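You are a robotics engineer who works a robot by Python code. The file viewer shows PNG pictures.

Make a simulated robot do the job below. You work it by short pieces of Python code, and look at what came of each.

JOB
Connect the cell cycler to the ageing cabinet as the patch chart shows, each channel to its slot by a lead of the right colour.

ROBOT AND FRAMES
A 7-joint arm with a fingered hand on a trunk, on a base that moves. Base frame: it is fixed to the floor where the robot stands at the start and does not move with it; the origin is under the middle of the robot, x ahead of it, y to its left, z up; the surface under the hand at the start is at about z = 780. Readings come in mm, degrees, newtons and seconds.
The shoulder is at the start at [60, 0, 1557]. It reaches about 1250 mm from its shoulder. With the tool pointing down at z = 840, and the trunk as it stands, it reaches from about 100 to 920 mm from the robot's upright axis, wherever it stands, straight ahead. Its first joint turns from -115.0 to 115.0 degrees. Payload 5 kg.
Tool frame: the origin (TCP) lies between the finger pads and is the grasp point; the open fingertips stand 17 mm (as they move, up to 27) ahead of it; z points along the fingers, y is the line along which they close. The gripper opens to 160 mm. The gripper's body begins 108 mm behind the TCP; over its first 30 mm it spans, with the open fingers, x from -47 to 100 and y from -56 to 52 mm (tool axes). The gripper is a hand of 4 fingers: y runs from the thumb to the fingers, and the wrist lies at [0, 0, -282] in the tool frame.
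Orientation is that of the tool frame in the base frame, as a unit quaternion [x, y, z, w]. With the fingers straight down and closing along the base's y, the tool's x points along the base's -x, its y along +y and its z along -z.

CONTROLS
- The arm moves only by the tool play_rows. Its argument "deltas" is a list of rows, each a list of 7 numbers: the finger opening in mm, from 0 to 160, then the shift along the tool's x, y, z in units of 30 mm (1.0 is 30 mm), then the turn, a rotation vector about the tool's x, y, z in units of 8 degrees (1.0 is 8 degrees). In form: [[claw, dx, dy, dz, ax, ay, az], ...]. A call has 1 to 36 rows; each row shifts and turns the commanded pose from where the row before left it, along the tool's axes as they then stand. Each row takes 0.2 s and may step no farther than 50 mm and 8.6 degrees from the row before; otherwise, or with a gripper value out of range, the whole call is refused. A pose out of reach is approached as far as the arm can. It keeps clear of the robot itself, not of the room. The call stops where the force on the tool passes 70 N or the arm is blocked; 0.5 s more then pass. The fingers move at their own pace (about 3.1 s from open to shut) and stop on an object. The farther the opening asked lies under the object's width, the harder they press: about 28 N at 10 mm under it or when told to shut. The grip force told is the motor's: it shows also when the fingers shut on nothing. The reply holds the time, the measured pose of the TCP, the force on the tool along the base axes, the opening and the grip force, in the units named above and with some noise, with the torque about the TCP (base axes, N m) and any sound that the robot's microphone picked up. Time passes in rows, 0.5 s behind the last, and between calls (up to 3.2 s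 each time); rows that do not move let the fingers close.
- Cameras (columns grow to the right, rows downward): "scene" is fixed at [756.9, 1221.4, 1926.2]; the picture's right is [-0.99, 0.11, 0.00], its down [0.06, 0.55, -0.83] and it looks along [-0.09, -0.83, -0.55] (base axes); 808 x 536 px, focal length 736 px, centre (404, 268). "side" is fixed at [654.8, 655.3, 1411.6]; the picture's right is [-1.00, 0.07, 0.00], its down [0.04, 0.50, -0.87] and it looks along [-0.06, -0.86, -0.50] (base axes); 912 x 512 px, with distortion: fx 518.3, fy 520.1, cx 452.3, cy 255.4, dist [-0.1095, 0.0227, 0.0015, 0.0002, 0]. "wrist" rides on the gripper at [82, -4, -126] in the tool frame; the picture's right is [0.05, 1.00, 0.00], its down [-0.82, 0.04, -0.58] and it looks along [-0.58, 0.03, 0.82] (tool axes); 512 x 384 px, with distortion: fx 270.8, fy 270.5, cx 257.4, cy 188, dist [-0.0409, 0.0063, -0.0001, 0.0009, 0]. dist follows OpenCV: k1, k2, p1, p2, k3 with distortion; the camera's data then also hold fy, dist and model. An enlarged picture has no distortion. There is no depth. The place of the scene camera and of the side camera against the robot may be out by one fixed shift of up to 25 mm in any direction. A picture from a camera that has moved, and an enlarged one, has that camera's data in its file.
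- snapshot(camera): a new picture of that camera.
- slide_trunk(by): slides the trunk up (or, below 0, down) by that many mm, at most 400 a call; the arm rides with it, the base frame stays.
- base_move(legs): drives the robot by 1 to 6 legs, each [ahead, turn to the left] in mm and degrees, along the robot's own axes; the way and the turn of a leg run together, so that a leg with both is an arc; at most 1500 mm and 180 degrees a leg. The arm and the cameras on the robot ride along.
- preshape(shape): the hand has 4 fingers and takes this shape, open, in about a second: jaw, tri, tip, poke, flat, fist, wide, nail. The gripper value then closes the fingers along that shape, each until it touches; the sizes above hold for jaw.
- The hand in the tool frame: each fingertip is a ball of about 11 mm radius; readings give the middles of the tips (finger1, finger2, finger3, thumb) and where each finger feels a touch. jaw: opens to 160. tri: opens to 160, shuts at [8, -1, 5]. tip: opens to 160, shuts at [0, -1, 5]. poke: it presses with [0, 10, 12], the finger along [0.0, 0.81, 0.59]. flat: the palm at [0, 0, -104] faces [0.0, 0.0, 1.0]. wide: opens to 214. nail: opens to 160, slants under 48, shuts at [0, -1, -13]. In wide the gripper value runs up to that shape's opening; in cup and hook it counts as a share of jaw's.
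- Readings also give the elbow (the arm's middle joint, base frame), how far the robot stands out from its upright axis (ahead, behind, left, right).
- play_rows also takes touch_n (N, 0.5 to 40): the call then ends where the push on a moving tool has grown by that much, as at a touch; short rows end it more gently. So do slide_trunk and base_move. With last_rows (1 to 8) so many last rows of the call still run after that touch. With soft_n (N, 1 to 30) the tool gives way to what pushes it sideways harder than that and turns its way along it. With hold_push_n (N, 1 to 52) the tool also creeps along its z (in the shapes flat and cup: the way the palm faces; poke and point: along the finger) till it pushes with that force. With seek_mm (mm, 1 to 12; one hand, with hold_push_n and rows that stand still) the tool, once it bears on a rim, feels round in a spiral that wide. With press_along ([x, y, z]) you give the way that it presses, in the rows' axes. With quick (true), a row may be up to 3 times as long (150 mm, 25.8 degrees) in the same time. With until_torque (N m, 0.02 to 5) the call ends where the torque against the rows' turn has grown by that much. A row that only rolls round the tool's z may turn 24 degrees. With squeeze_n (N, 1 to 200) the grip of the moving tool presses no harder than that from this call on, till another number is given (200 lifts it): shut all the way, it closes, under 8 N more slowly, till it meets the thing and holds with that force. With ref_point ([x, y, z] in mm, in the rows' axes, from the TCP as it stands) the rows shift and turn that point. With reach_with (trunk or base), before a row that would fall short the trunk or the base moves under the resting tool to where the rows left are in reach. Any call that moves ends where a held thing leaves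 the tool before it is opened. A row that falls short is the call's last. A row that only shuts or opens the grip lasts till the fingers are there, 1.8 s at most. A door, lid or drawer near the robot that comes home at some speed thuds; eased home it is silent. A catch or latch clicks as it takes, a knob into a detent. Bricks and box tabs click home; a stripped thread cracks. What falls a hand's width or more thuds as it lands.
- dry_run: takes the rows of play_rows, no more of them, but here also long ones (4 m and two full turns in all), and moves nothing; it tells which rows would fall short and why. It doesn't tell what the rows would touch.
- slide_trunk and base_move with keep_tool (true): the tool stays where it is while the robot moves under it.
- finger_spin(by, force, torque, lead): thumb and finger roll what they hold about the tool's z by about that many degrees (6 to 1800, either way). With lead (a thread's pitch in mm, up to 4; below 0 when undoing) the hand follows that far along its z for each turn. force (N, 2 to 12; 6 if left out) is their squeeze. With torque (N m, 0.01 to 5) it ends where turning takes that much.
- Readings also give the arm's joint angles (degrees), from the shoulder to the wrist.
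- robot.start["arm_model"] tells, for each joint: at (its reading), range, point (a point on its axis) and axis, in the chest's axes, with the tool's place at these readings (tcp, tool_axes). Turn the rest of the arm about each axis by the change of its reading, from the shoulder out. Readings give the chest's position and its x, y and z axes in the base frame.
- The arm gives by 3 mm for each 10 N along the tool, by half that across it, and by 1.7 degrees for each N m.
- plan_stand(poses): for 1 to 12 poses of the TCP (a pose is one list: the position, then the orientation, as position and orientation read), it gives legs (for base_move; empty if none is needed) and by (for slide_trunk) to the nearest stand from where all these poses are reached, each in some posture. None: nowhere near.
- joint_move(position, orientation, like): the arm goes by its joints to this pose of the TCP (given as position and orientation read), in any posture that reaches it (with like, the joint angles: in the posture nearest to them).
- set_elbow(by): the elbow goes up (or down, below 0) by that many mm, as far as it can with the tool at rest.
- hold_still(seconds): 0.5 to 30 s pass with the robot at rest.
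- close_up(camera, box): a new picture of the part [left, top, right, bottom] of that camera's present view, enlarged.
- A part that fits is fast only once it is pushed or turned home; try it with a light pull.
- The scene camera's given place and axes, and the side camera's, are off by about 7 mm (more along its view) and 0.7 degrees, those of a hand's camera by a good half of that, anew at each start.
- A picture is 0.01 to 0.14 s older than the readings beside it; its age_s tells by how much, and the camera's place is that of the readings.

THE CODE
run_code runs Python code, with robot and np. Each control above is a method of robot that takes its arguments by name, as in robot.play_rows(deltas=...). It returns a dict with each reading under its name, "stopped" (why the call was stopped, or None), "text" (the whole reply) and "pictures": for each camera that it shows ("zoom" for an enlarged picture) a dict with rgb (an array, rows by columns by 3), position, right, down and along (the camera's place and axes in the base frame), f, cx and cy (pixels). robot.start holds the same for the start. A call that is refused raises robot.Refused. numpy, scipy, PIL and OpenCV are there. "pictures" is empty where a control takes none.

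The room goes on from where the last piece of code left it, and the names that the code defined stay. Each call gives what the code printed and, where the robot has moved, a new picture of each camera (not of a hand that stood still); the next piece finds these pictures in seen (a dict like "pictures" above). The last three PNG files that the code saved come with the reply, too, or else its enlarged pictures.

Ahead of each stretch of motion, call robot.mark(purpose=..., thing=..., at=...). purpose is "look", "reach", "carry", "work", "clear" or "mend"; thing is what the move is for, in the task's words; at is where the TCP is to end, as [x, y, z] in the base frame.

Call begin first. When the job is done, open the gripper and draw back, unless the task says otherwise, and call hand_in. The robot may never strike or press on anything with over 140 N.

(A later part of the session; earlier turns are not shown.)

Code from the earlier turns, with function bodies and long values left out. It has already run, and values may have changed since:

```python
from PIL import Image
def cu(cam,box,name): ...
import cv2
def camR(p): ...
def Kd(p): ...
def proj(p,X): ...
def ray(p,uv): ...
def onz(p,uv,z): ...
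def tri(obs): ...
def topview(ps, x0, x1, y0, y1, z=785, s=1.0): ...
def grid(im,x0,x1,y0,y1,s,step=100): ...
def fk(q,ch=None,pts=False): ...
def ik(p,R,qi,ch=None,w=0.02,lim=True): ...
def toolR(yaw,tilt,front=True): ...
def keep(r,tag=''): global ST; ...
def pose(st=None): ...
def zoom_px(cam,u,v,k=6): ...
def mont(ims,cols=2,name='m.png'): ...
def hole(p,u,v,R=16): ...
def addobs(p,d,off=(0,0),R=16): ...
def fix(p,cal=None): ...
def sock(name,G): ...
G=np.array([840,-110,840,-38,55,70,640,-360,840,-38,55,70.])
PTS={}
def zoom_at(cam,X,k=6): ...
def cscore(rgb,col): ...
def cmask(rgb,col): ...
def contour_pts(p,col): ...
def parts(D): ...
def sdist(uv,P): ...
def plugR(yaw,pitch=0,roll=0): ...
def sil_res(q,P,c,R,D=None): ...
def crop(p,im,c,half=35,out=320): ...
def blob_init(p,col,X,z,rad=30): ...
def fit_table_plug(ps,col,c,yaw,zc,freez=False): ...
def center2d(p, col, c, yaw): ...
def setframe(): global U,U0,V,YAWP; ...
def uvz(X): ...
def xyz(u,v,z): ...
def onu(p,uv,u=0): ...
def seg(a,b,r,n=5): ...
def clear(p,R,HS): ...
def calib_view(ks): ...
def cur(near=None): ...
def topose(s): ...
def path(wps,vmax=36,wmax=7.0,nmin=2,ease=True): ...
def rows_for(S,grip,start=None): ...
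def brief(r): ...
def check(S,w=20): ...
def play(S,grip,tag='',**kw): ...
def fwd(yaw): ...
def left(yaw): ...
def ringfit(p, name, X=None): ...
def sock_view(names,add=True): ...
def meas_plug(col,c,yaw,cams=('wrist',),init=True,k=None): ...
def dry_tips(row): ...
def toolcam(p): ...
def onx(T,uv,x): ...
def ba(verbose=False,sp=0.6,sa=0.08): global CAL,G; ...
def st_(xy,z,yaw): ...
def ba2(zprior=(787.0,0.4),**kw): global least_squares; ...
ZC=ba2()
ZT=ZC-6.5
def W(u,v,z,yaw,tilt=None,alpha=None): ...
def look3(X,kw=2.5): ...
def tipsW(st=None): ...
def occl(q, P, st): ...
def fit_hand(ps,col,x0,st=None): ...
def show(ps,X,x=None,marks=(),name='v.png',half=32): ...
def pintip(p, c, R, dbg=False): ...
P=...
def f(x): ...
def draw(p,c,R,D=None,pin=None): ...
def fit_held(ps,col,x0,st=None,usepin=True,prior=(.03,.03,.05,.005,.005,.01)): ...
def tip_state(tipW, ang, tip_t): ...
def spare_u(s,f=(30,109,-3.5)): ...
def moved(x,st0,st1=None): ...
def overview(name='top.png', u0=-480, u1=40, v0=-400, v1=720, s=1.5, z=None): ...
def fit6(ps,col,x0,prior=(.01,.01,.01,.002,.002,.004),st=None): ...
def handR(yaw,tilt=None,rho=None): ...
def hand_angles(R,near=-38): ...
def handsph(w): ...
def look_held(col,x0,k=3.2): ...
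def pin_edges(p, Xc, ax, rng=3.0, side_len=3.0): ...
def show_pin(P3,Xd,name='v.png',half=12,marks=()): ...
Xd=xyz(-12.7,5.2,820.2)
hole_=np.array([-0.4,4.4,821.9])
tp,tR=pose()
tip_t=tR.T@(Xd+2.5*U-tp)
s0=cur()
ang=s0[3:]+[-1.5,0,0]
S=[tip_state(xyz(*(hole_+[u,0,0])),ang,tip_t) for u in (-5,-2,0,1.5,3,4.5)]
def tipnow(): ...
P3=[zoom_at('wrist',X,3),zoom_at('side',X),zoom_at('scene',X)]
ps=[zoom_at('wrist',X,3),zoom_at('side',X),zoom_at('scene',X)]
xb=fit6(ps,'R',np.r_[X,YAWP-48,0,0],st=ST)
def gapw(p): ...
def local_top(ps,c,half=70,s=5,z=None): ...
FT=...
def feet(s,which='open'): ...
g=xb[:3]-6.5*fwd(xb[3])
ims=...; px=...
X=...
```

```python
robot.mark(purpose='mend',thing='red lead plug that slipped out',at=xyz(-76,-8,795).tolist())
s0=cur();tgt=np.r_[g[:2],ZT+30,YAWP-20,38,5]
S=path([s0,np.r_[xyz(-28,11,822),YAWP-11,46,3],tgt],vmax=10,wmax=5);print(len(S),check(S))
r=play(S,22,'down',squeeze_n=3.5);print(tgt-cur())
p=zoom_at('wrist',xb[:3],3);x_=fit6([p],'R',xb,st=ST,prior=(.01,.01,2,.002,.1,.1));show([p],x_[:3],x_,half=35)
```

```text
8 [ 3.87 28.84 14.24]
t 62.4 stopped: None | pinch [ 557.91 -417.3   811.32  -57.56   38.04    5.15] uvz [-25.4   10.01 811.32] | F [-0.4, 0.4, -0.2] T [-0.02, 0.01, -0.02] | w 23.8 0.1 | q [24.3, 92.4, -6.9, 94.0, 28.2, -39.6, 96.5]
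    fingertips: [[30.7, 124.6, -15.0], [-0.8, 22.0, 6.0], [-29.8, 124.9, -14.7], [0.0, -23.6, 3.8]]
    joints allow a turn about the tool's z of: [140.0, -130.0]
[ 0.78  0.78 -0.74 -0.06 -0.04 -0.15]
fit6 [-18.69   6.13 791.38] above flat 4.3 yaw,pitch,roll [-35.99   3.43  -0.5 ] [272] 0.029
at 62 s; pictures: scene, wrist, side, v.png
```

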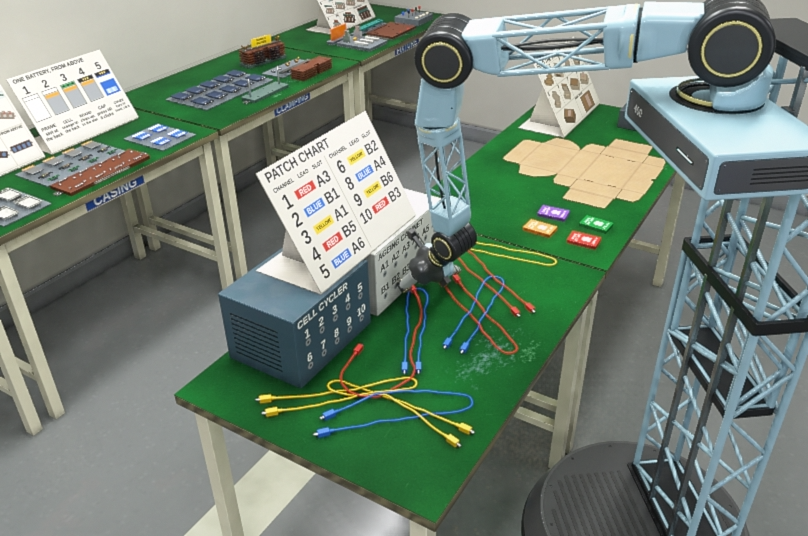

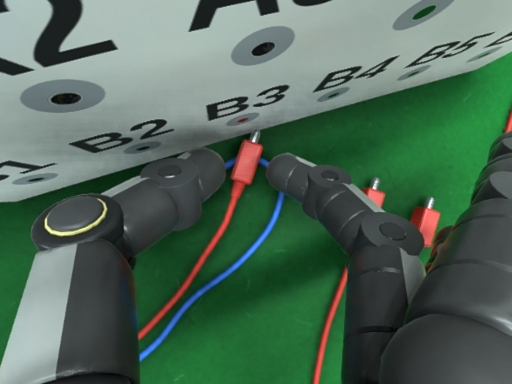

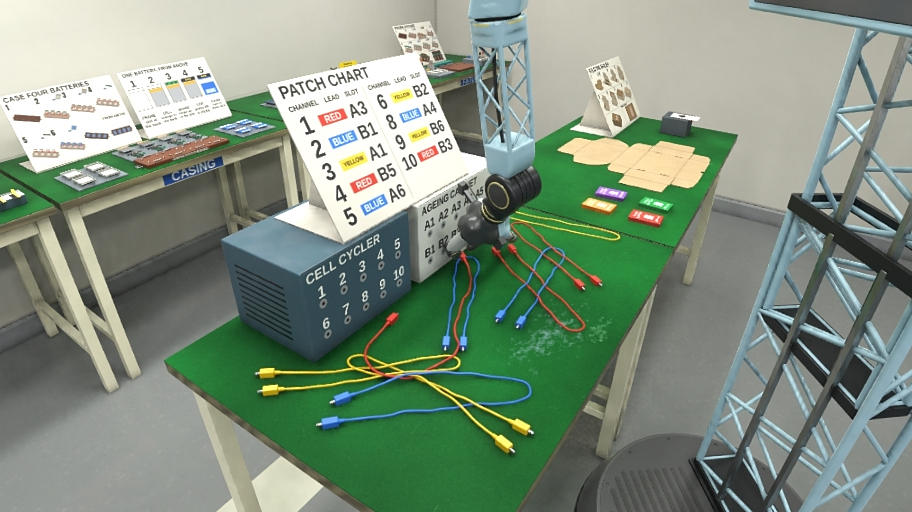

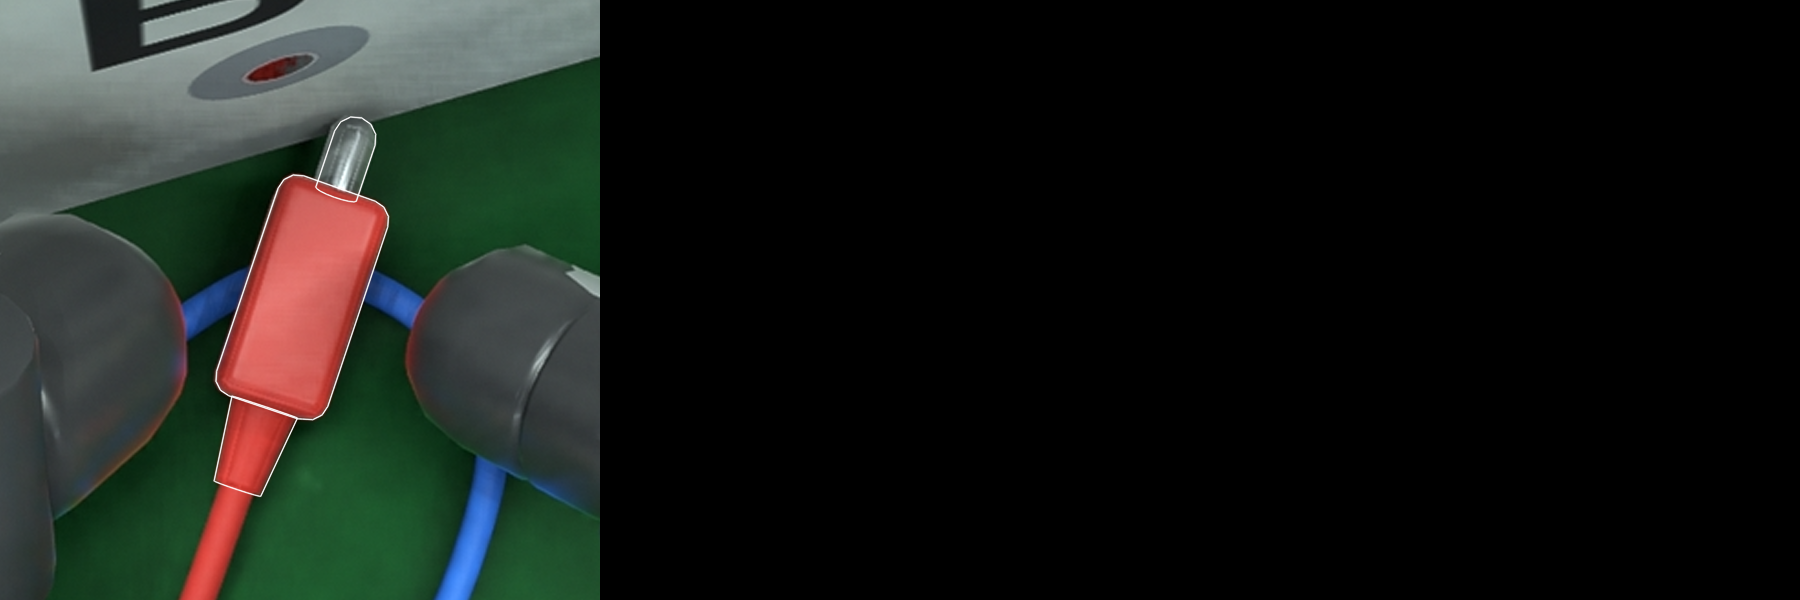

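```python
s0=cur();g=x_[:3]-6*fwd(x_[3])
S=np.array([np.r_[g[:2],ZT+h,s0[3:]] for h in (25,21,18,16.5,15,13.5)])
r=play(S,22,'touch',touch_n=5);print('tip heights',tipsW()[:,2]-ZT)
r=keep(robot.play_rows(deltas=[[0,0,0,0,0,0,0]]*2),'close');brief(r);print('tip heights',tipsW()[:,2]-ZT)
pA=zoom_at('wrist',xb[:3],3)
s0=cur();a=uvz(s0[:3])
S=path([s0,W(a[0]-5,a[1],a[2]+9,s0[3],38,5),W(-55,0,ZT+27,s0[3]+2,38,5),W(-78,-10,ZT+24,s0[3]+4,38,4),W(-80,-11,ZT+18.5,s0[3]+4,38,4)],vmax=10)
r=play(S,0,'shift')
pB=zoom_at('wrist',cur()[:3],2);pC=zoom_at('side',cur()[:3]);mont([pA['rgb'],pB['rgb'],pC['rgb']],3,'v.png')
```

```text
t 64.2 stopped: stopped in row 6: the force on the tool changed by as much as was asked; the commanded pose now lies on the row's line, as far along as the tool got | pinch [ 558.81 -417.69  796.42  -57.53   37.99    5.05] uvz [-24.44  10.25 796.42] | F [-1.1, 0.0, 3.7] T [0.05, -0.04, 0.02] | w 22.9 0.1 | q [24.2, 94.0, -7.1, 92.0, 28.4, -39.2, 96.6]
    fingertips: [[30.7, 124.6, -15.0], [-0.8, 22.0, 6.0], [-29.8, 124.9, -14.7], [-0.3, -23.0, 3.8]]
    touch: [-, -, -, [-8.5, -26.2, 19.5]]
    joints allow a turn about the tool's z of: [130.0, -120.0]
tip heights [61.49 16.66 24.19 14.73]
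t 65.6 stopped: None | pinch [ 558.17 -418.4   797.61  -57.69   37.77    5.55] uvz [-24.52   9.29 797.61] | F [-0.4, 0.2, 3.8] T [-0.09, 0.34, -0.05] | w 7.3 3.3 | q [23.9, 93.9, -7.3, 92.1, 29.0, -38.9, 96.2]
    mean force: [0.35, 0.95, 1.91]
    fingertips: [[30.2, 114.1, -6.5], [0.8, 15.6, 7.0], [-30.5, 117.1, -9.1], [-0.3, -16.8, 3.0]]
    touch: [-, [0.9, 8.4, 8.6], [-35.9, 122.2, -2.9], [-2.1, -7.1, 4.3]]
    joints allow a turn about the tool's z of: [130.0, -120.0]
tip heights [55.68 17.61 21.   16.95]
t 67.8 stopped: None | pinch [ 503.71 -400.04  798.13  -53.71   38.3     3.38] uvz [-78.86  -9.4  798.13] | F [0.2, -0.4, -0.7] T [-0.02, -0.01, -0.04] | w 6.5 2.9 | q [28.4, 94.4, -6.0, 99.5, 17.6, -48.8, 100.7]
    fingertips: [[30.2, 111.0, -3.8], [0.8, 15.6, 7.0], [-29.9, 109.8, -3.9], [-0.3, -16.8, 3.0]]
    touch: [-, [0.1, 7.2, 9.0], -, [-2.7, -5.5, 4.5]]
    joints allow a turn about the tool's z of: [130.0, -110.0]
at 68 s; pictures: scene, wrist, side
```

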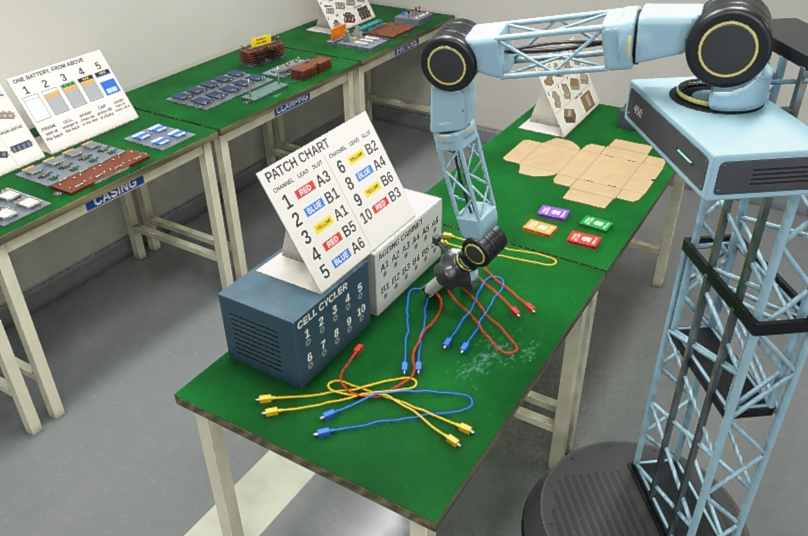

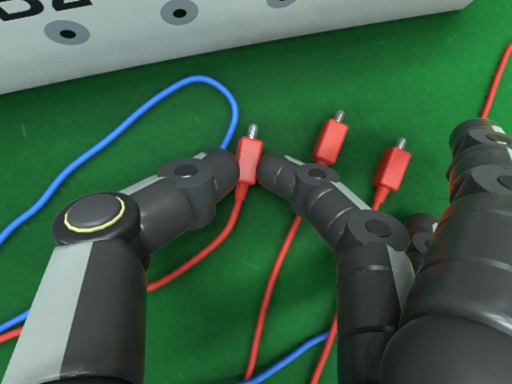

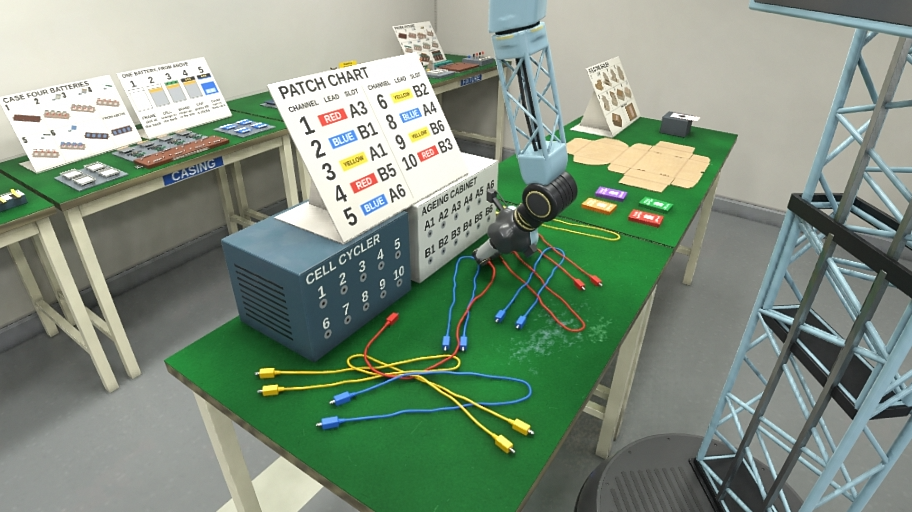

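```python
def tips_on_plug(x,st=None):
    T=(tipsW(st)[[1,3]]-x[:3])@plugR(*x[3:]);print('finger, thumb in plug frame',T[0],T[1],'mid',T.mean(0));return T
s0=cur();x0=np.r_[s0[:3]+6*fwd(s0[3]-8)-[0,0,7.5],s0[3]-8,0,0]
ps=[zoom_at('wrist',x0[:3],3.2),zoom_at('side',x0[:3]),zoom_at('scene',x0[:3])]
x1,tip=fit_held(ps,'R',x0);tips_on_plug(x1);print('plug centre above flat',x1[2]-ZC)
show(ps,x1[:3],x1,half=30)
```

```text
held: centre [-73.72 -11.24 789.83] yaw/pitch/roll [-22.15   0.82  23.62] tip [-52.88 -19.72 790.15] pin r,e 2.8 0.04 pin res [0.03 0.04] n [392, 65, 65] res 0.057
finger, thumb in plug frame [ -1.95 -10.95  13.88] [-8.7  18.59  1.67] mid [-5.33  3.82  7.77]
plug centre above flat 2.744317009426595
at 70 s; pictures: v.png
```

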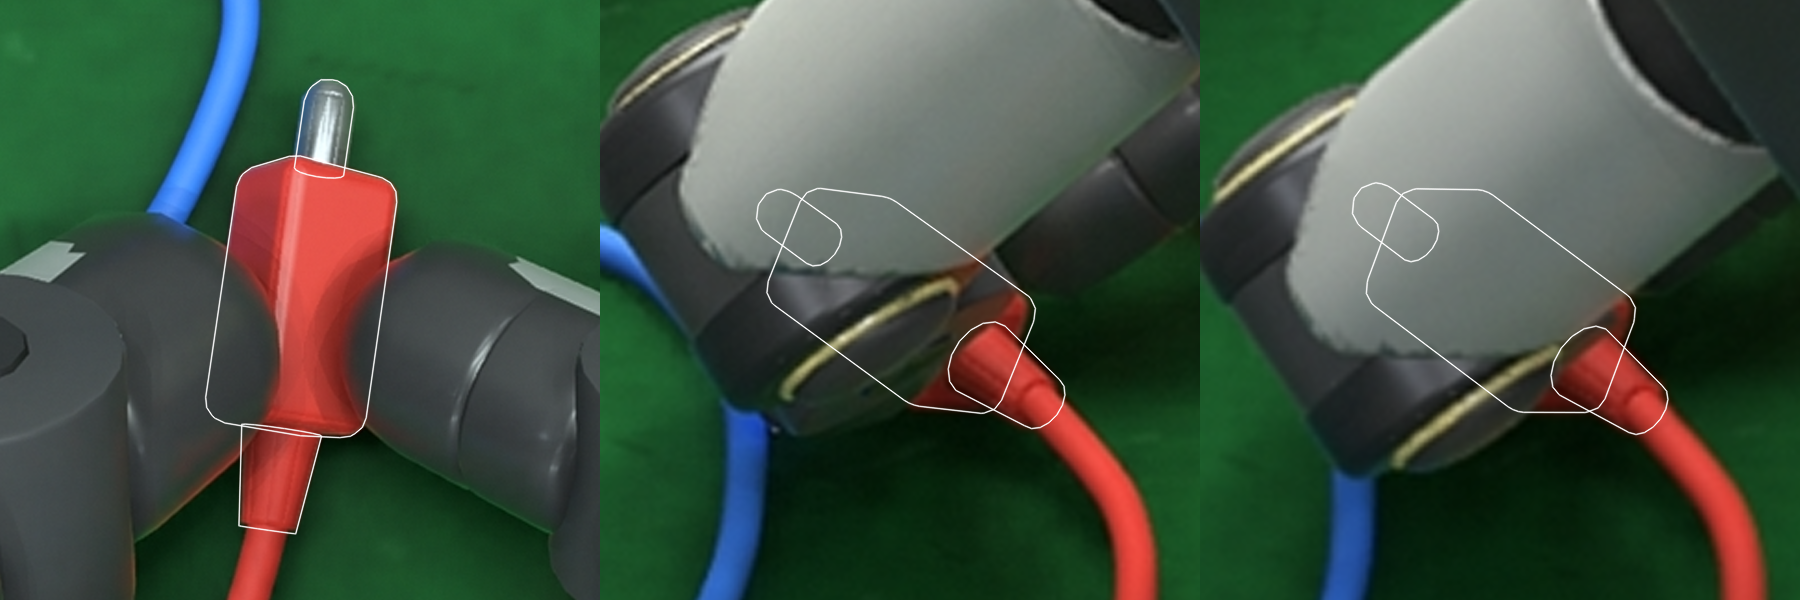

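```python
s0=cur();a=uvz(s0[:3])
S=np.array([W(a[0]-4,a[1]-4,a[2]+.5,s0[3]-3,39,3.4),W(a[0]-9,a[1]-8,a[2]-.5,s0[3]-6,40,3.4),W(a[0]-9,a[1]-8,a[2]-1.5,s0[3]-6,40,3.4)])
r=play(S,0,'setdown')
s0=cur();S=np.array([s0,s0+[0,0,2,0,3,0],s0+[0,0,5,0,7,0]])
r=play(S,21,'open')
c,yw,ims=meas_plug('R',cur()[:3]+6*fwd(s0[3]),s0[3]-8,k=3)
mont(ims+[robot.snapshot(camera='wrist')['pictures']['wrist']['rgb']],2,'v.png')
```

```text
t 71.5 stopped: None | pinch [ 493.02 -400.3   800.84  -59.33   40.28    3.19] uvz [-87.17 -16.13 800.84] | F [3.3, 0.4, 11.5] T [0.03, -0.14, -0.05] | w 5.5 3.8 | q [27.4, 94.9, -5.6, 99.8, 23.5, -50.5, 102.0]
    fingertips: [[29.8, 110.1, -4.0], [-0.4, 11.2, 4.7], [-30.0, 111.0, -3.7], [0.1, -12.7, 3.1]]
    touch: [-, [-1.0, 1.3, 9.1], -, [-5.2, -9.5, 10.1]]
    joints allow a turn about the tool's z of: [130.0, -110.0]
t 74.5 stopped: None | pinch [ 491.53 -400.17  802.54  -59.7    46.63    3.32] uvz [-88.44 -16.94 802.54] | F [-0.3, 1.0, 0.3] T [0.01, 0.01, -0.02] | w 21.1 0.0 | q [25.7, 97.7, -5.6, 99.4, 26.4, -58.3, 102.8]
    fingertips: [[29.4, 124.7, -15.4], [0.0, 20.5, 6.6], [-30.2, 125.2, -14.3], [-0.9, -23.5, 4.0]]
    joints allow a turn about the tool's z of: [120.0, -100.0]
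plug [ 494.8  -407.89  787.08] -99.0 res 0.14 uvz [-81.13 -21.05 787.08]
at 74 s; pictures: scene, wrist, side, v.png
```

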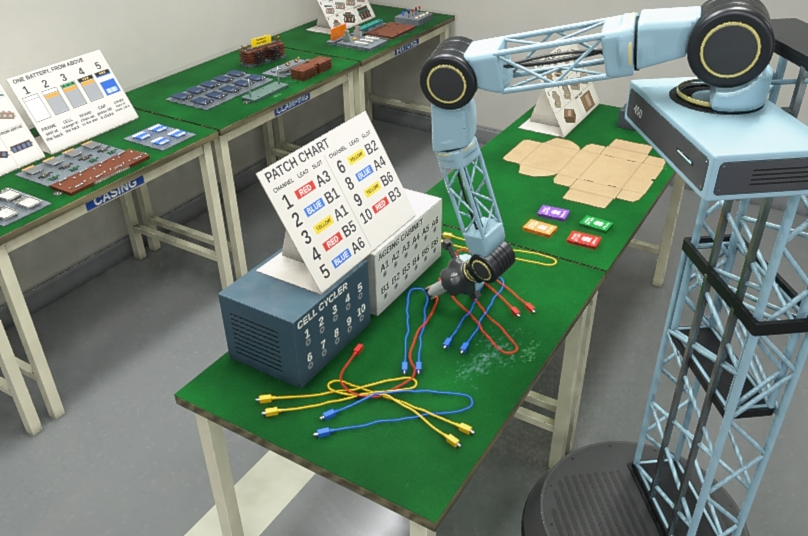

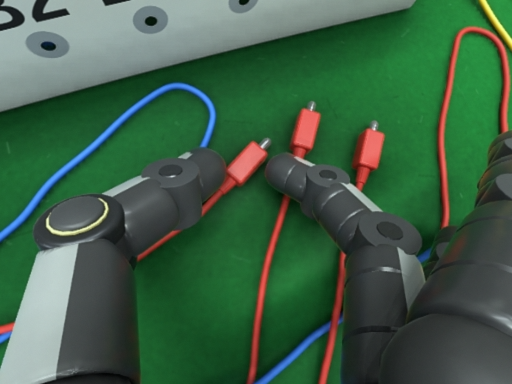

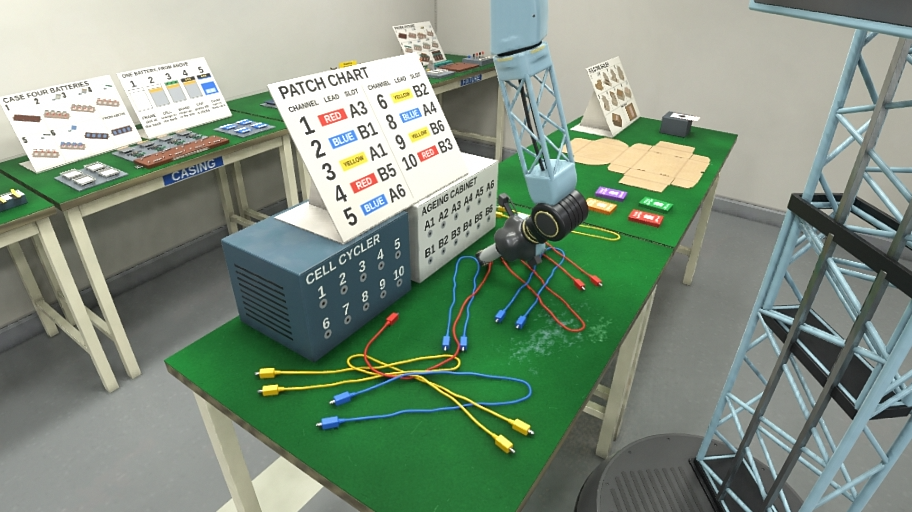

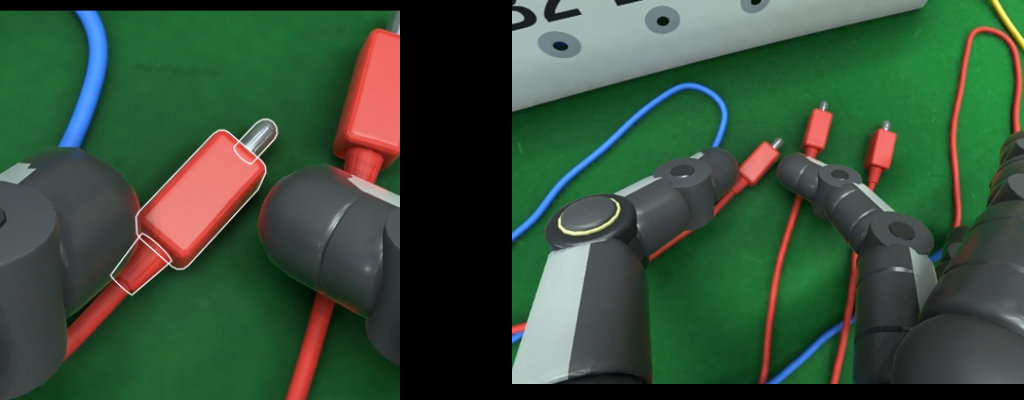

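```python
TILT,ALPHA,PSI=44.,2.5,3.
robot.mark(purpose='mend',thing='red lead plug that slipped out',at=(c+[0,0,7]).tolist())
s0=cur();tgt=np.r_[c[:2],ZT+23,yw-PSI,TILT,ALPHA]
mid=(s0+tgt)/2;mid[2]=ZT+27
S=path([s0,mid,tgt],vmax=8,wmax=7);print(len(S),check(S))
r=play(S,19,'align',squeeze_n=3);print(tgt-cur())
c,yw,ims=meas_plug('R',c,yw,k=3,init=False)
mont(ims+[robot.snapshot(camera='wrist')['pictures']['wrist']['rgb']],2,'v.png')
```

```text
9 [27.11 82.71  7.85]
t 76.5 stopped: None | pinch [ 493.9  -409.01  803.27 -101.98   44.18    2.33] uvz [-81.16 -22.5  803.27] | F [0.5, 0.5, 0.0] T [0.0, -0.01, -0.01] | w 19.6 0.2 | q [29.3, 95.5, 5.6, 85.7, 74.8, -49.9, 86.3]
    fingertips: [[29.6, 124.8, -14.9], [0.3, 20.5, 5.8], [-30.2, 125.2, -14.3], [-0.5, -21.6, 4.2]]
    joints allow a turn about the tool's z of: [100.0, -260.0]
[ 0.9   1.13  0.31 -0.03 -0.18  0.17]
plug [ 494.62 -407.95  787.08] -98.9 res 0.07 uvz [-81.24 -21.21 787.08]
at 77 s; pictures: scene, wrist, side, v.png
```

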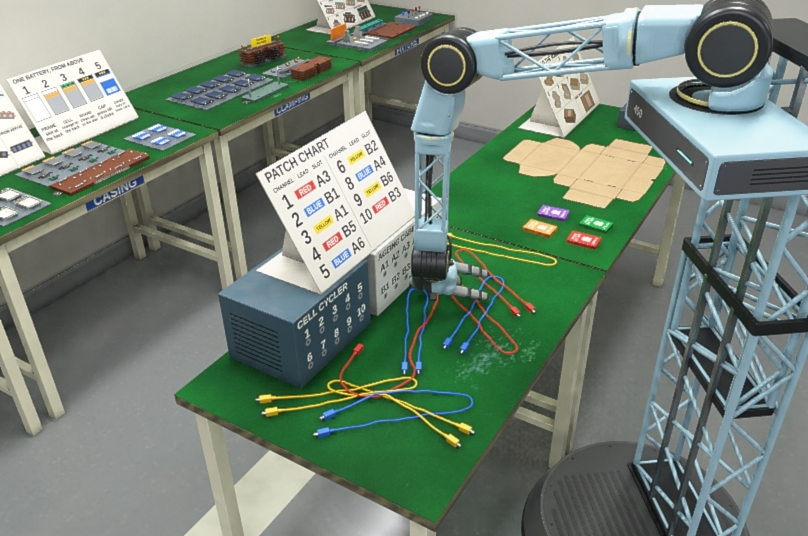

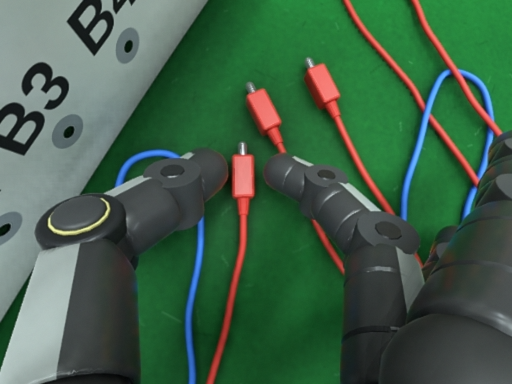

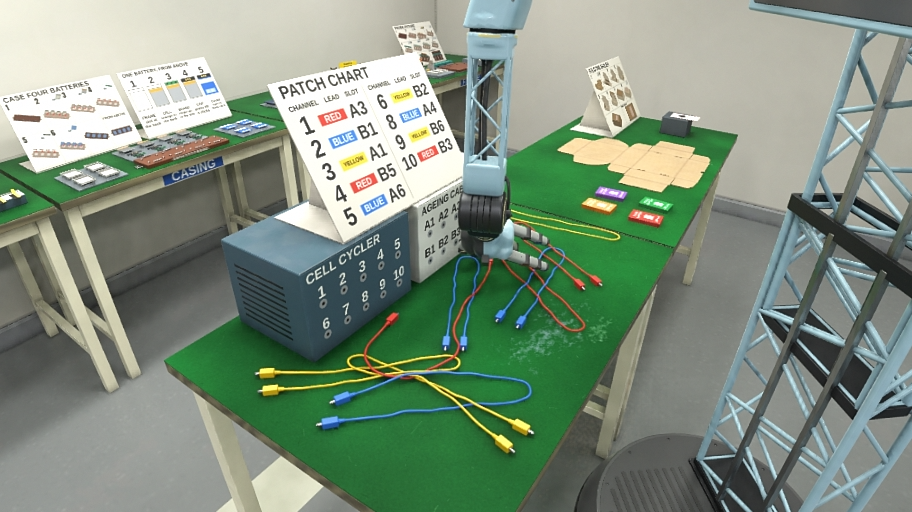

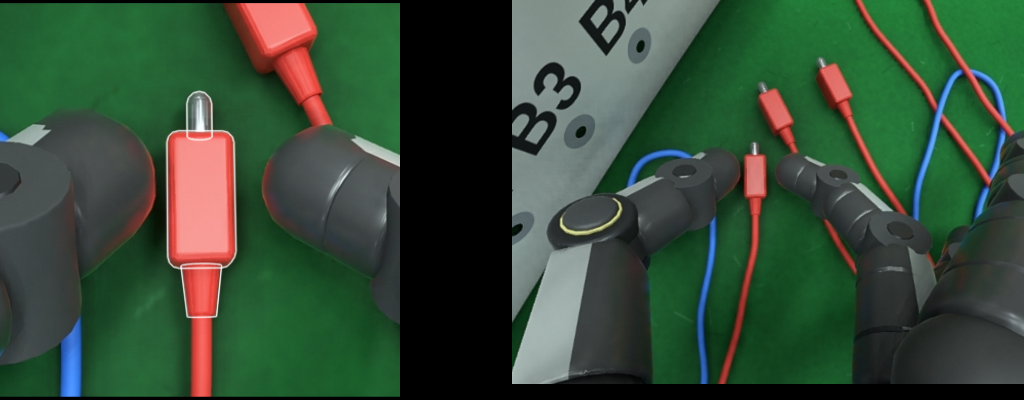

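```python
def th(): print('   tip heights',tipsW()[:,2]-ZT)
S=np.array([np.r_[c[:2],ZT+h,yw-PSI,TILT,ALPHA] for h in (19,16.5,15,13.5,12,10.5)])
r=play(S,19,'touch',touch_n=5);th()
pT=zoom_at('wrist',c,3)
robot.mark(purpose='work',thing='seat the red plug deeper in the pinch',at=(c+[0,0,7]).tolist())
r=keep(robot.play_rows(deltas=[[0,0,0,0,0,0,0]],squeeze_n=3),'close');brief(r);th()
s0=cur();f_=fwd(yw)
S=[np.r_[s0[:2],ZT+h,s0[3],TILT-p_,ro] for h,p_,ro in [(18,4,2.6),(20,11.5,2.8),(22,19,3),(23,26.5,3.2),(23,34,3.4)]]
S+=[np.r_[s0[:2]-f_[:2]*b,ZT+h,s0[3],TILT-34,3.4] for h,b in [(20.5,0),(18,.4),(15.5,.8),(13.5,1.1),(12.5,1.2)]]
print(check(S))
r=play(np.array(S),0,'seat');th()
s0=cur();x0=np.r_[s0[:3]+3*f_-[0,0,3],yw,34,0]
ps=[zoom_at('wrist',x0[:3],3.2),zoom_at('side',x0[:3]),zoom_at('scene',x0[:3])]
x1,tip=fit_held(ps,'R',x0);tips_on_plug(x1)
show(ps,x1[:3],x1,half=30)
```

```text
t 78.1 stopped: stopped in row 5: the force on the tool changed by as much as was asked; the commanded pose now lies on the row's line, as far along as the tool got | pinch [ 494.93 -408.52  795.37 -101.63   44.12    2.12] uvz [-80.64 -21.47 795.37] | F [0.8, 1.5, 1.6] T [-0.04, -0.08, -0.02] | w 18.8 0.0 | q [29.2, 96.3, 5.6, 84.8, 74.6, -49.9, 86.3]
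    fingertips: [[29.6, 124.8, -14.9], [0.3, 20.5, 5.8], [-30.2, 125.2, -14.3], [-0.5, -21.6, 4.2]]
    touch: [-, -, -, [-8.7, -24.7, 19.7]]
    joints allow a turn about the tool's z of: [90.0, -260.0]
   tip heights [54.43 15.33 12.41 14.36]
t 79.4 stopped: None | pinch [ 494.9  -408.62  795.58 -101.6    44.21    2.66] uvz [-80.61 -21.57 795.58] | F [0.8, 0.2, 1.9] T [0.01, -0.01, -0.02] | w 6.8 3.1 | q [29.2, 96.3, 5.7, 84.6, 75.2, -50.0, 85.4]
    mean force: [0.7, -0.05, 1.57]
    fingertips: [[30.0, 114.1, -6.1], [0.1, 14.8, 7.1], [-30.2, 117.8, -8.2], [0.1, -17.4, 3.9]]
    touch: [-, [-1.7, 5.7, 8.0], -, [-2.3, -6.8, 8.3]]
    joints allow a turn about the tool's z of: [90.0, -260.0]
   tip heights [49.28 14.39  9.03 15.19]
[11.61 38.12 -2.61]
t 81.6 stopped: None | pinch [ 494.76 -405.8   797.28 -101.75    9.69    3.01] uvz [-82.44 -19.43 797.28] | F [0.8, 2.3, 7.1] T [0.02, 0.0, 0.0] | w 7.2 2.6 | q [49.1, 89.1, 12.8, 86.8, 91.1, -22.4, 50.3]
    fingertips: [[30.8, 110.8, -4.8], [0.1, 14.8, 7.1], [-29.8, 110.7, -3.5], [-0.5, -15.8, 3.9]]
    touch: [-, [-1.4, 7.4, 6.4], -, [-1.0, -6.6, 6.2]]
    joints allow a turn about the tool's z of: [170.0, -220.0]
   tip heights [37.54 15.62 26.06 17.07]
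held: centre [-83.26 -15.75 795.49] yaw/pitch/roll [-64.43  21.81  -3.23] tip [-74.24 -34.59 803.85] pin r,e 2.25 0.24 pin res [-0.  0.] n [225, 79, 69] res 0.119
finger, thumb in plug frame [  4.13 -15.65  -1.77] [ 3.47 14.91  1.77] mid [ 3.8  -0.37  0.  ]
at 82 s; pictures: scene, wrist, side, v.png
```

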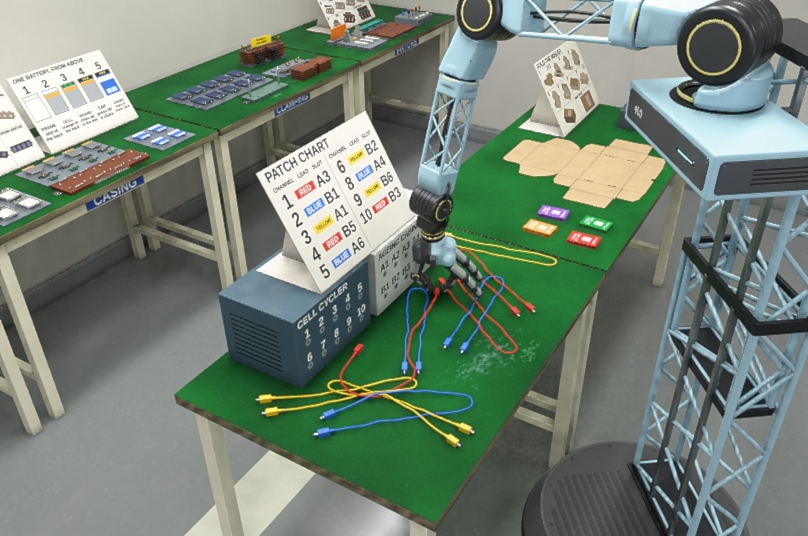

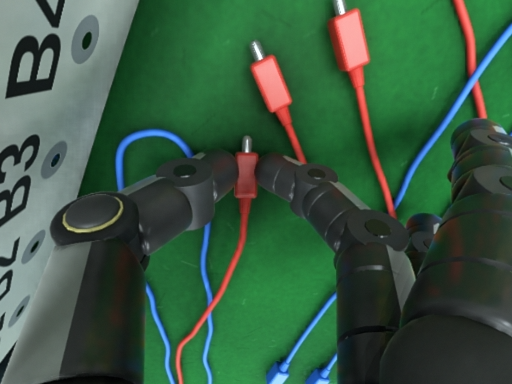

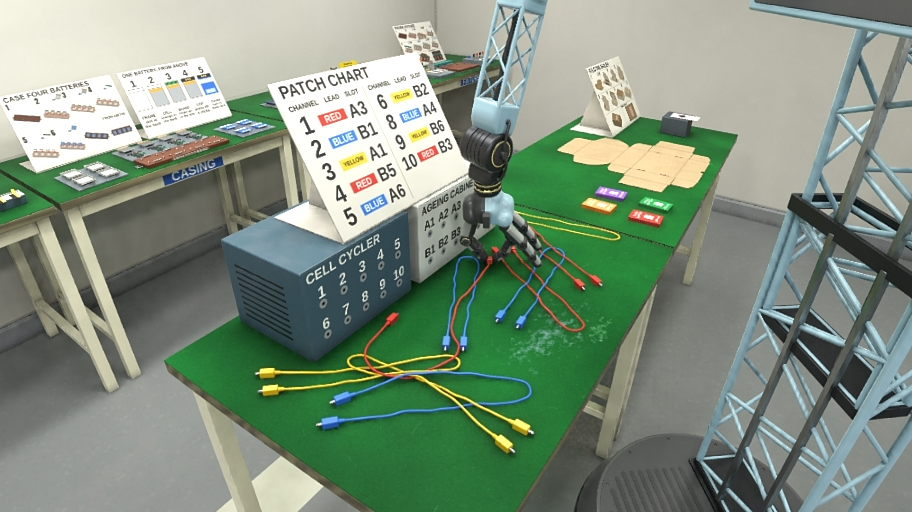

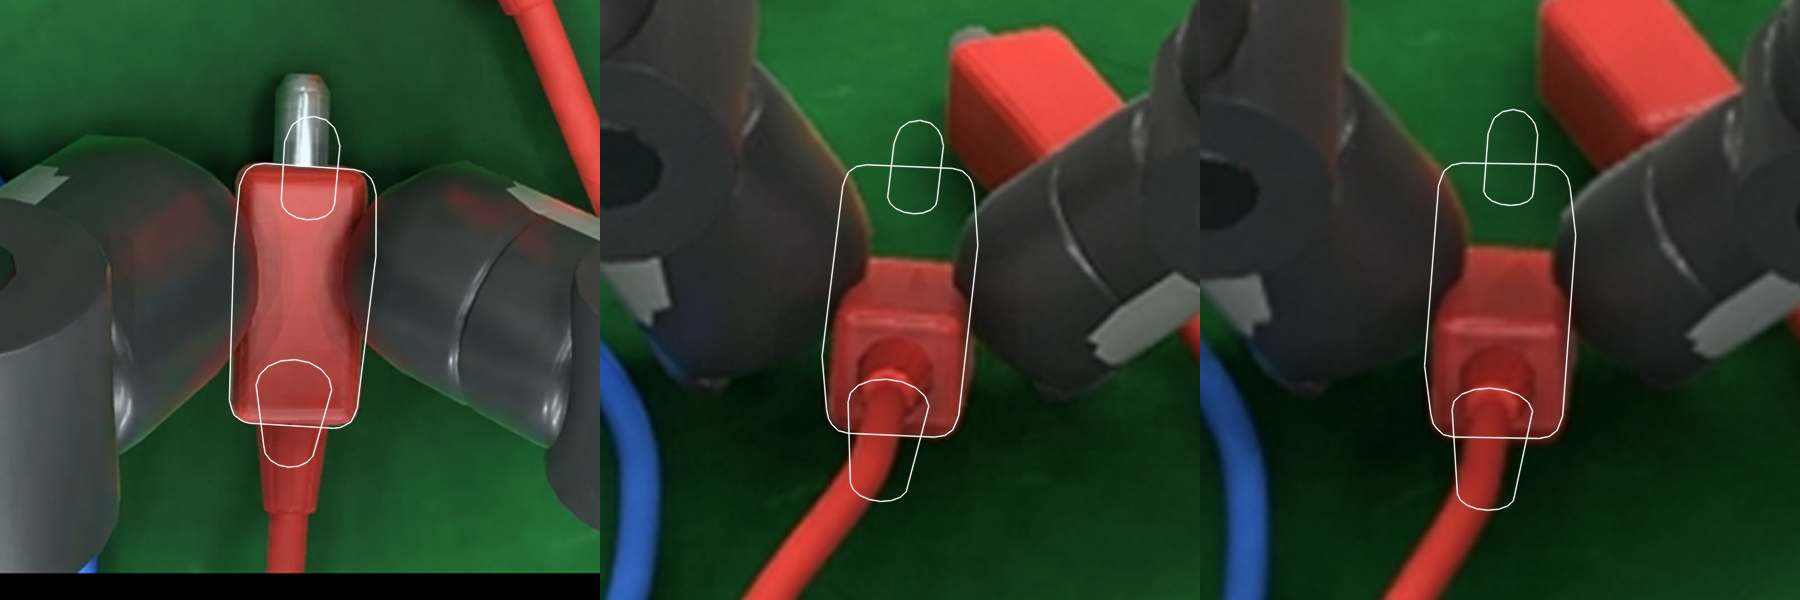

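```python
s0=cur();x0=np.r_[s0[:3]-2*f_-[0,0,5],yw,-25,0]
ps=[zoom_at('wrist',x0[:3],3.2),zoom_at('side',x0[:3]),zoom_at('scene',x0[:3])]
x1,tip=fit_held(ps,'R',x0);tips_on_plug(x1)
R_=plugR(*x1[3:]);print('front edge height',(x1[:3]+R_@[13,0,-6.5])[2]-ZT,'pin',(x1[:3]+R_@[20,0,0])[2]-2.5-ZT)
show(ps,x1[:3],x1,half=30)
```

```text
held: centre [-83.83 -14.66 790.67] yaw/pitch/roll [-64.76 -17.87  -5.47] tip [-74.69 -34.03 783.77] pin r,e 2.67 0.09 pin res [-0.13  0.06] n [333, 74, 71] res 0.108
finger, thumb in plug frame [  3.53 -16.25   5.42] [ 1.69 14.23  9.27] mid [ 2.61 -1.01  7.35]
front edge height -0.05552640089774741 pin 1.4543273895091033
at 82 s; pictures: v.png
```

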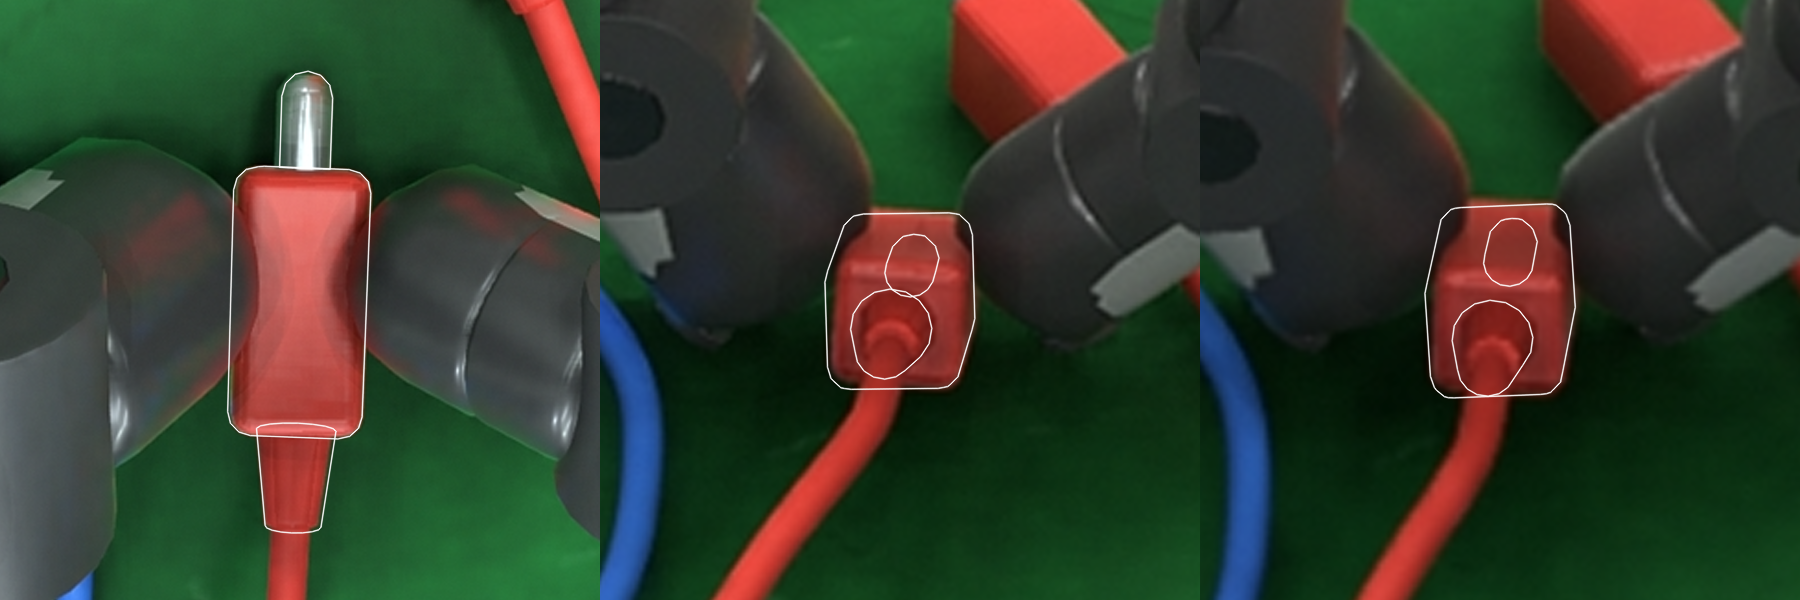

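```python
cp,yp,ims=meas_plug('R',PTS['R2a'],-74,k=4,init=False)
robot.mark(purpose='work',thing='rest the red plug on another plug to grip it deeper',at=(cp+[0,0,14]).tolist())
s0=cur();yh=YAWP-58;pin_=cp+2.6*fwd(yh)
S=path([s0,np.r_[s0[:2]+(pin_[:2]-s0[:2])*.15,ZT+29,s0[3]+1,19,3],np.r_[s0[:2]+(pin_[:2]-s0[:2])*.7,ZT+33,yh,27,3],np.r_[pin_[:2],ZT+30,yh,28,3],np.r_[pin_[:2],ZT+26.5,yh,28,3]],vmax=12,wmax=6)
print(len(S),check(S))
r=play(S,0,'stack');th()
if not r['stopped']:
    s0=cur()
    r=play(np.array([s0]),17,'cage');th()
X=cp+[0,0,13];ps=[zoom_at('wrist',X,3),zoom_at('side',X),zoom_at('scene',X)];show(ps,X,None,half=35)
```

```text
plug [ 475.19 -447.73  787.08] -74.1 res 0.19 uvz [-72.35 -64.58 787.08]
8 [14.4  43.44  4.9 ]
t 84.0 stopped: stopped in row 8: the held thing left the tool; the commanded pose is now the measured one | pinch [ 474.1  -451.63  805.33  -95.75   28.37    3.23] uvz [-70.83 -68.34 805.33] | F [-0.4, -0.1, 1.3] T [0.0, 0.02, 0.01] | w 4.5 3.1 | q [39.8, 89.9, 4.5, 90.1, 65.3, -32.6, 79.3]
    fingertips: [[31.0, 110.1, -3.9], [-0.2, 7.9, 4.1], [-30.1, 110.2, -4.4], [-0.4, -12.4, 2.9]]
    touch: [-, [-5.3, 3.8, 13.4], -, -]
    joints allow a turn about the tool's z of: [120.0, -360.0]
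   tip heights [53.66 26.07 25.12 25.88]
at 84 s; pictures: scene, wrist, side, v.png
```

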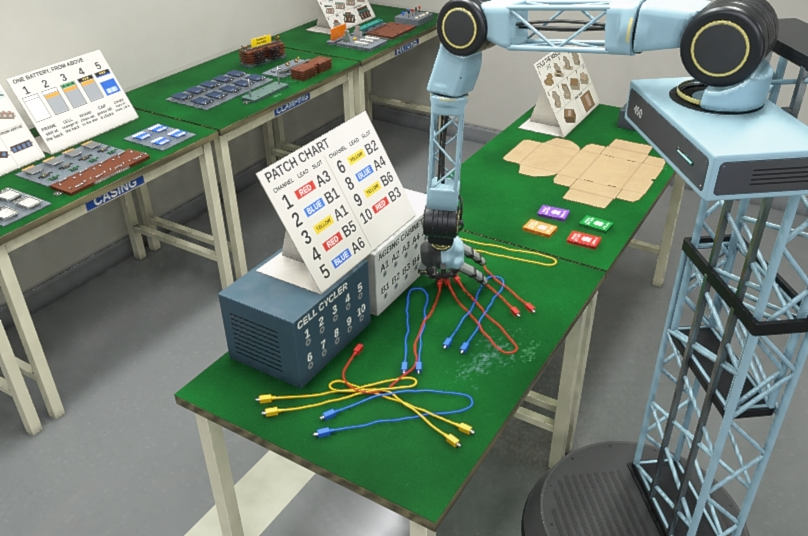

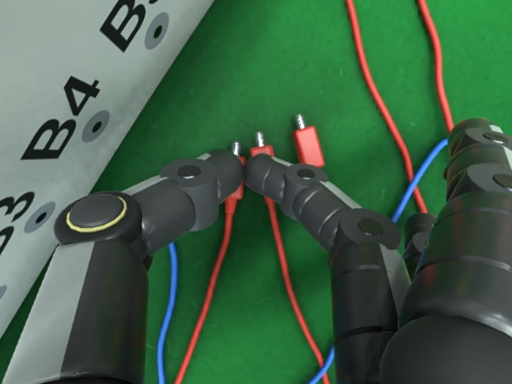

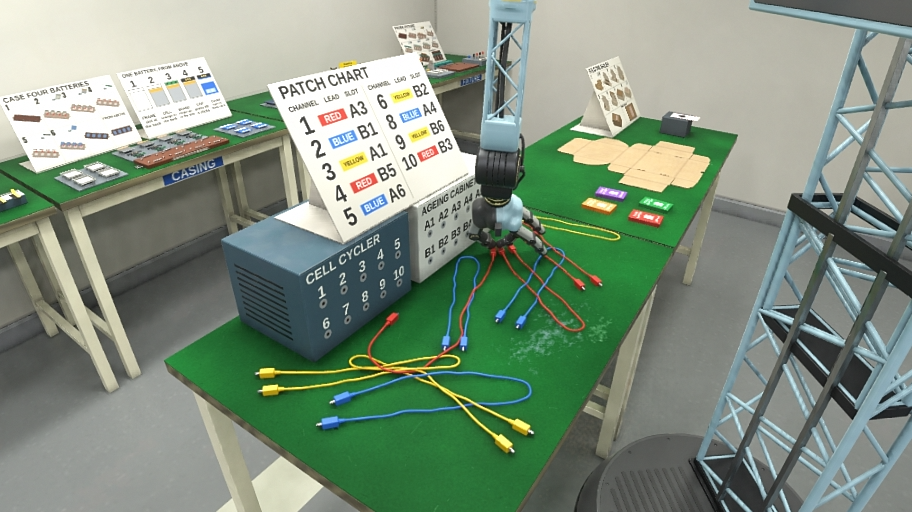

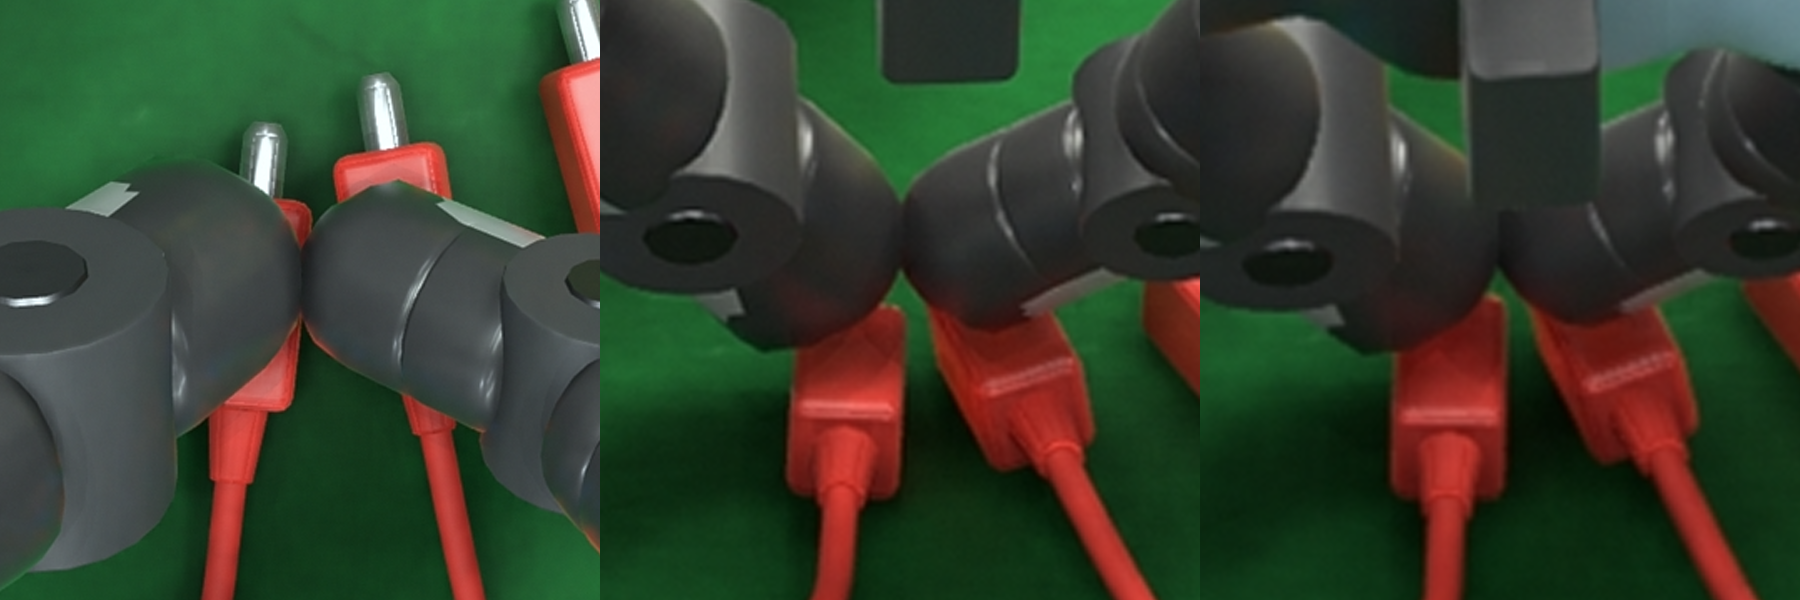

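```python
robot.mark(purpose='mend',thing='red lead plug that slipped out',at=xyz(-80,-55,795).tolist())
X=blob_init(ps[1],'R',xyz(-74,-58,ZC),ZC);c,yw,m,_=fit_table_plug(ps[1:],'R',X,-97,ZC);print(uvz(c),yw-YAWP,m)
TILT,ALPHA,PSI=42.,2.5,2.
s0=cur();tgt=np.r_[(c-26*fwd(yw))[:2],ZT+29,yw-PSI,TILT,ALPHA]
S=path([s0,(s0+tgt)/2+[0,0,4,0,0,0],tgt],vmax=10,wmax=6)
r=play(S,19,'back')
c,yw,ims=meas_plug('R',c,yw,k=3,init=False)
wv=dict(robot.snapshot(camera='wrist')['pictures']['wrist'],cam='wrist',st=ST)
ims2,px=local_top([wv,zoom_at('side',xyz(-85,10,ZC),4.5)],xyz(-95,0,ZC),half=100,s=3.5)
mont(ims2+ims,3,'v.png') if False else mont(ims2,2,'v.png');Image.fromarray(ims[0]).save('v2.png')
```

```text
[-67.93 -60.79 787.08] -61.26067127426705 0.16957243050525883
t 85.6 stopped: None | pinch [ 485.88 -419.89  810.94 -100.93   42.02    2.42] uvz [-80.88 -36.   810.94] | F [-0.3, 0.8, -0.1] T [0.02, -0.02, 0.0] | w 18.7 0.0 | q [31.7, 93.9, 5.5, 88.0, 71.6, -47.8, 86.4]
    fingertips: [[29.5, 123.3, -14.9], [-0.3, 19.8, 5.3], [-30.2, 124.2, -13.9], [0.1, -21.7, 4.1]]
    joints allow a turn about the tool's z of: [100.0, -260.0]
plug [ 481.91 -447.47  787.08] -99.6 res 0.05 uvz [-67.18 -60.27 787.08]
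at 86 s; pictures: scene, wrist, side, v.png, v2.png
```

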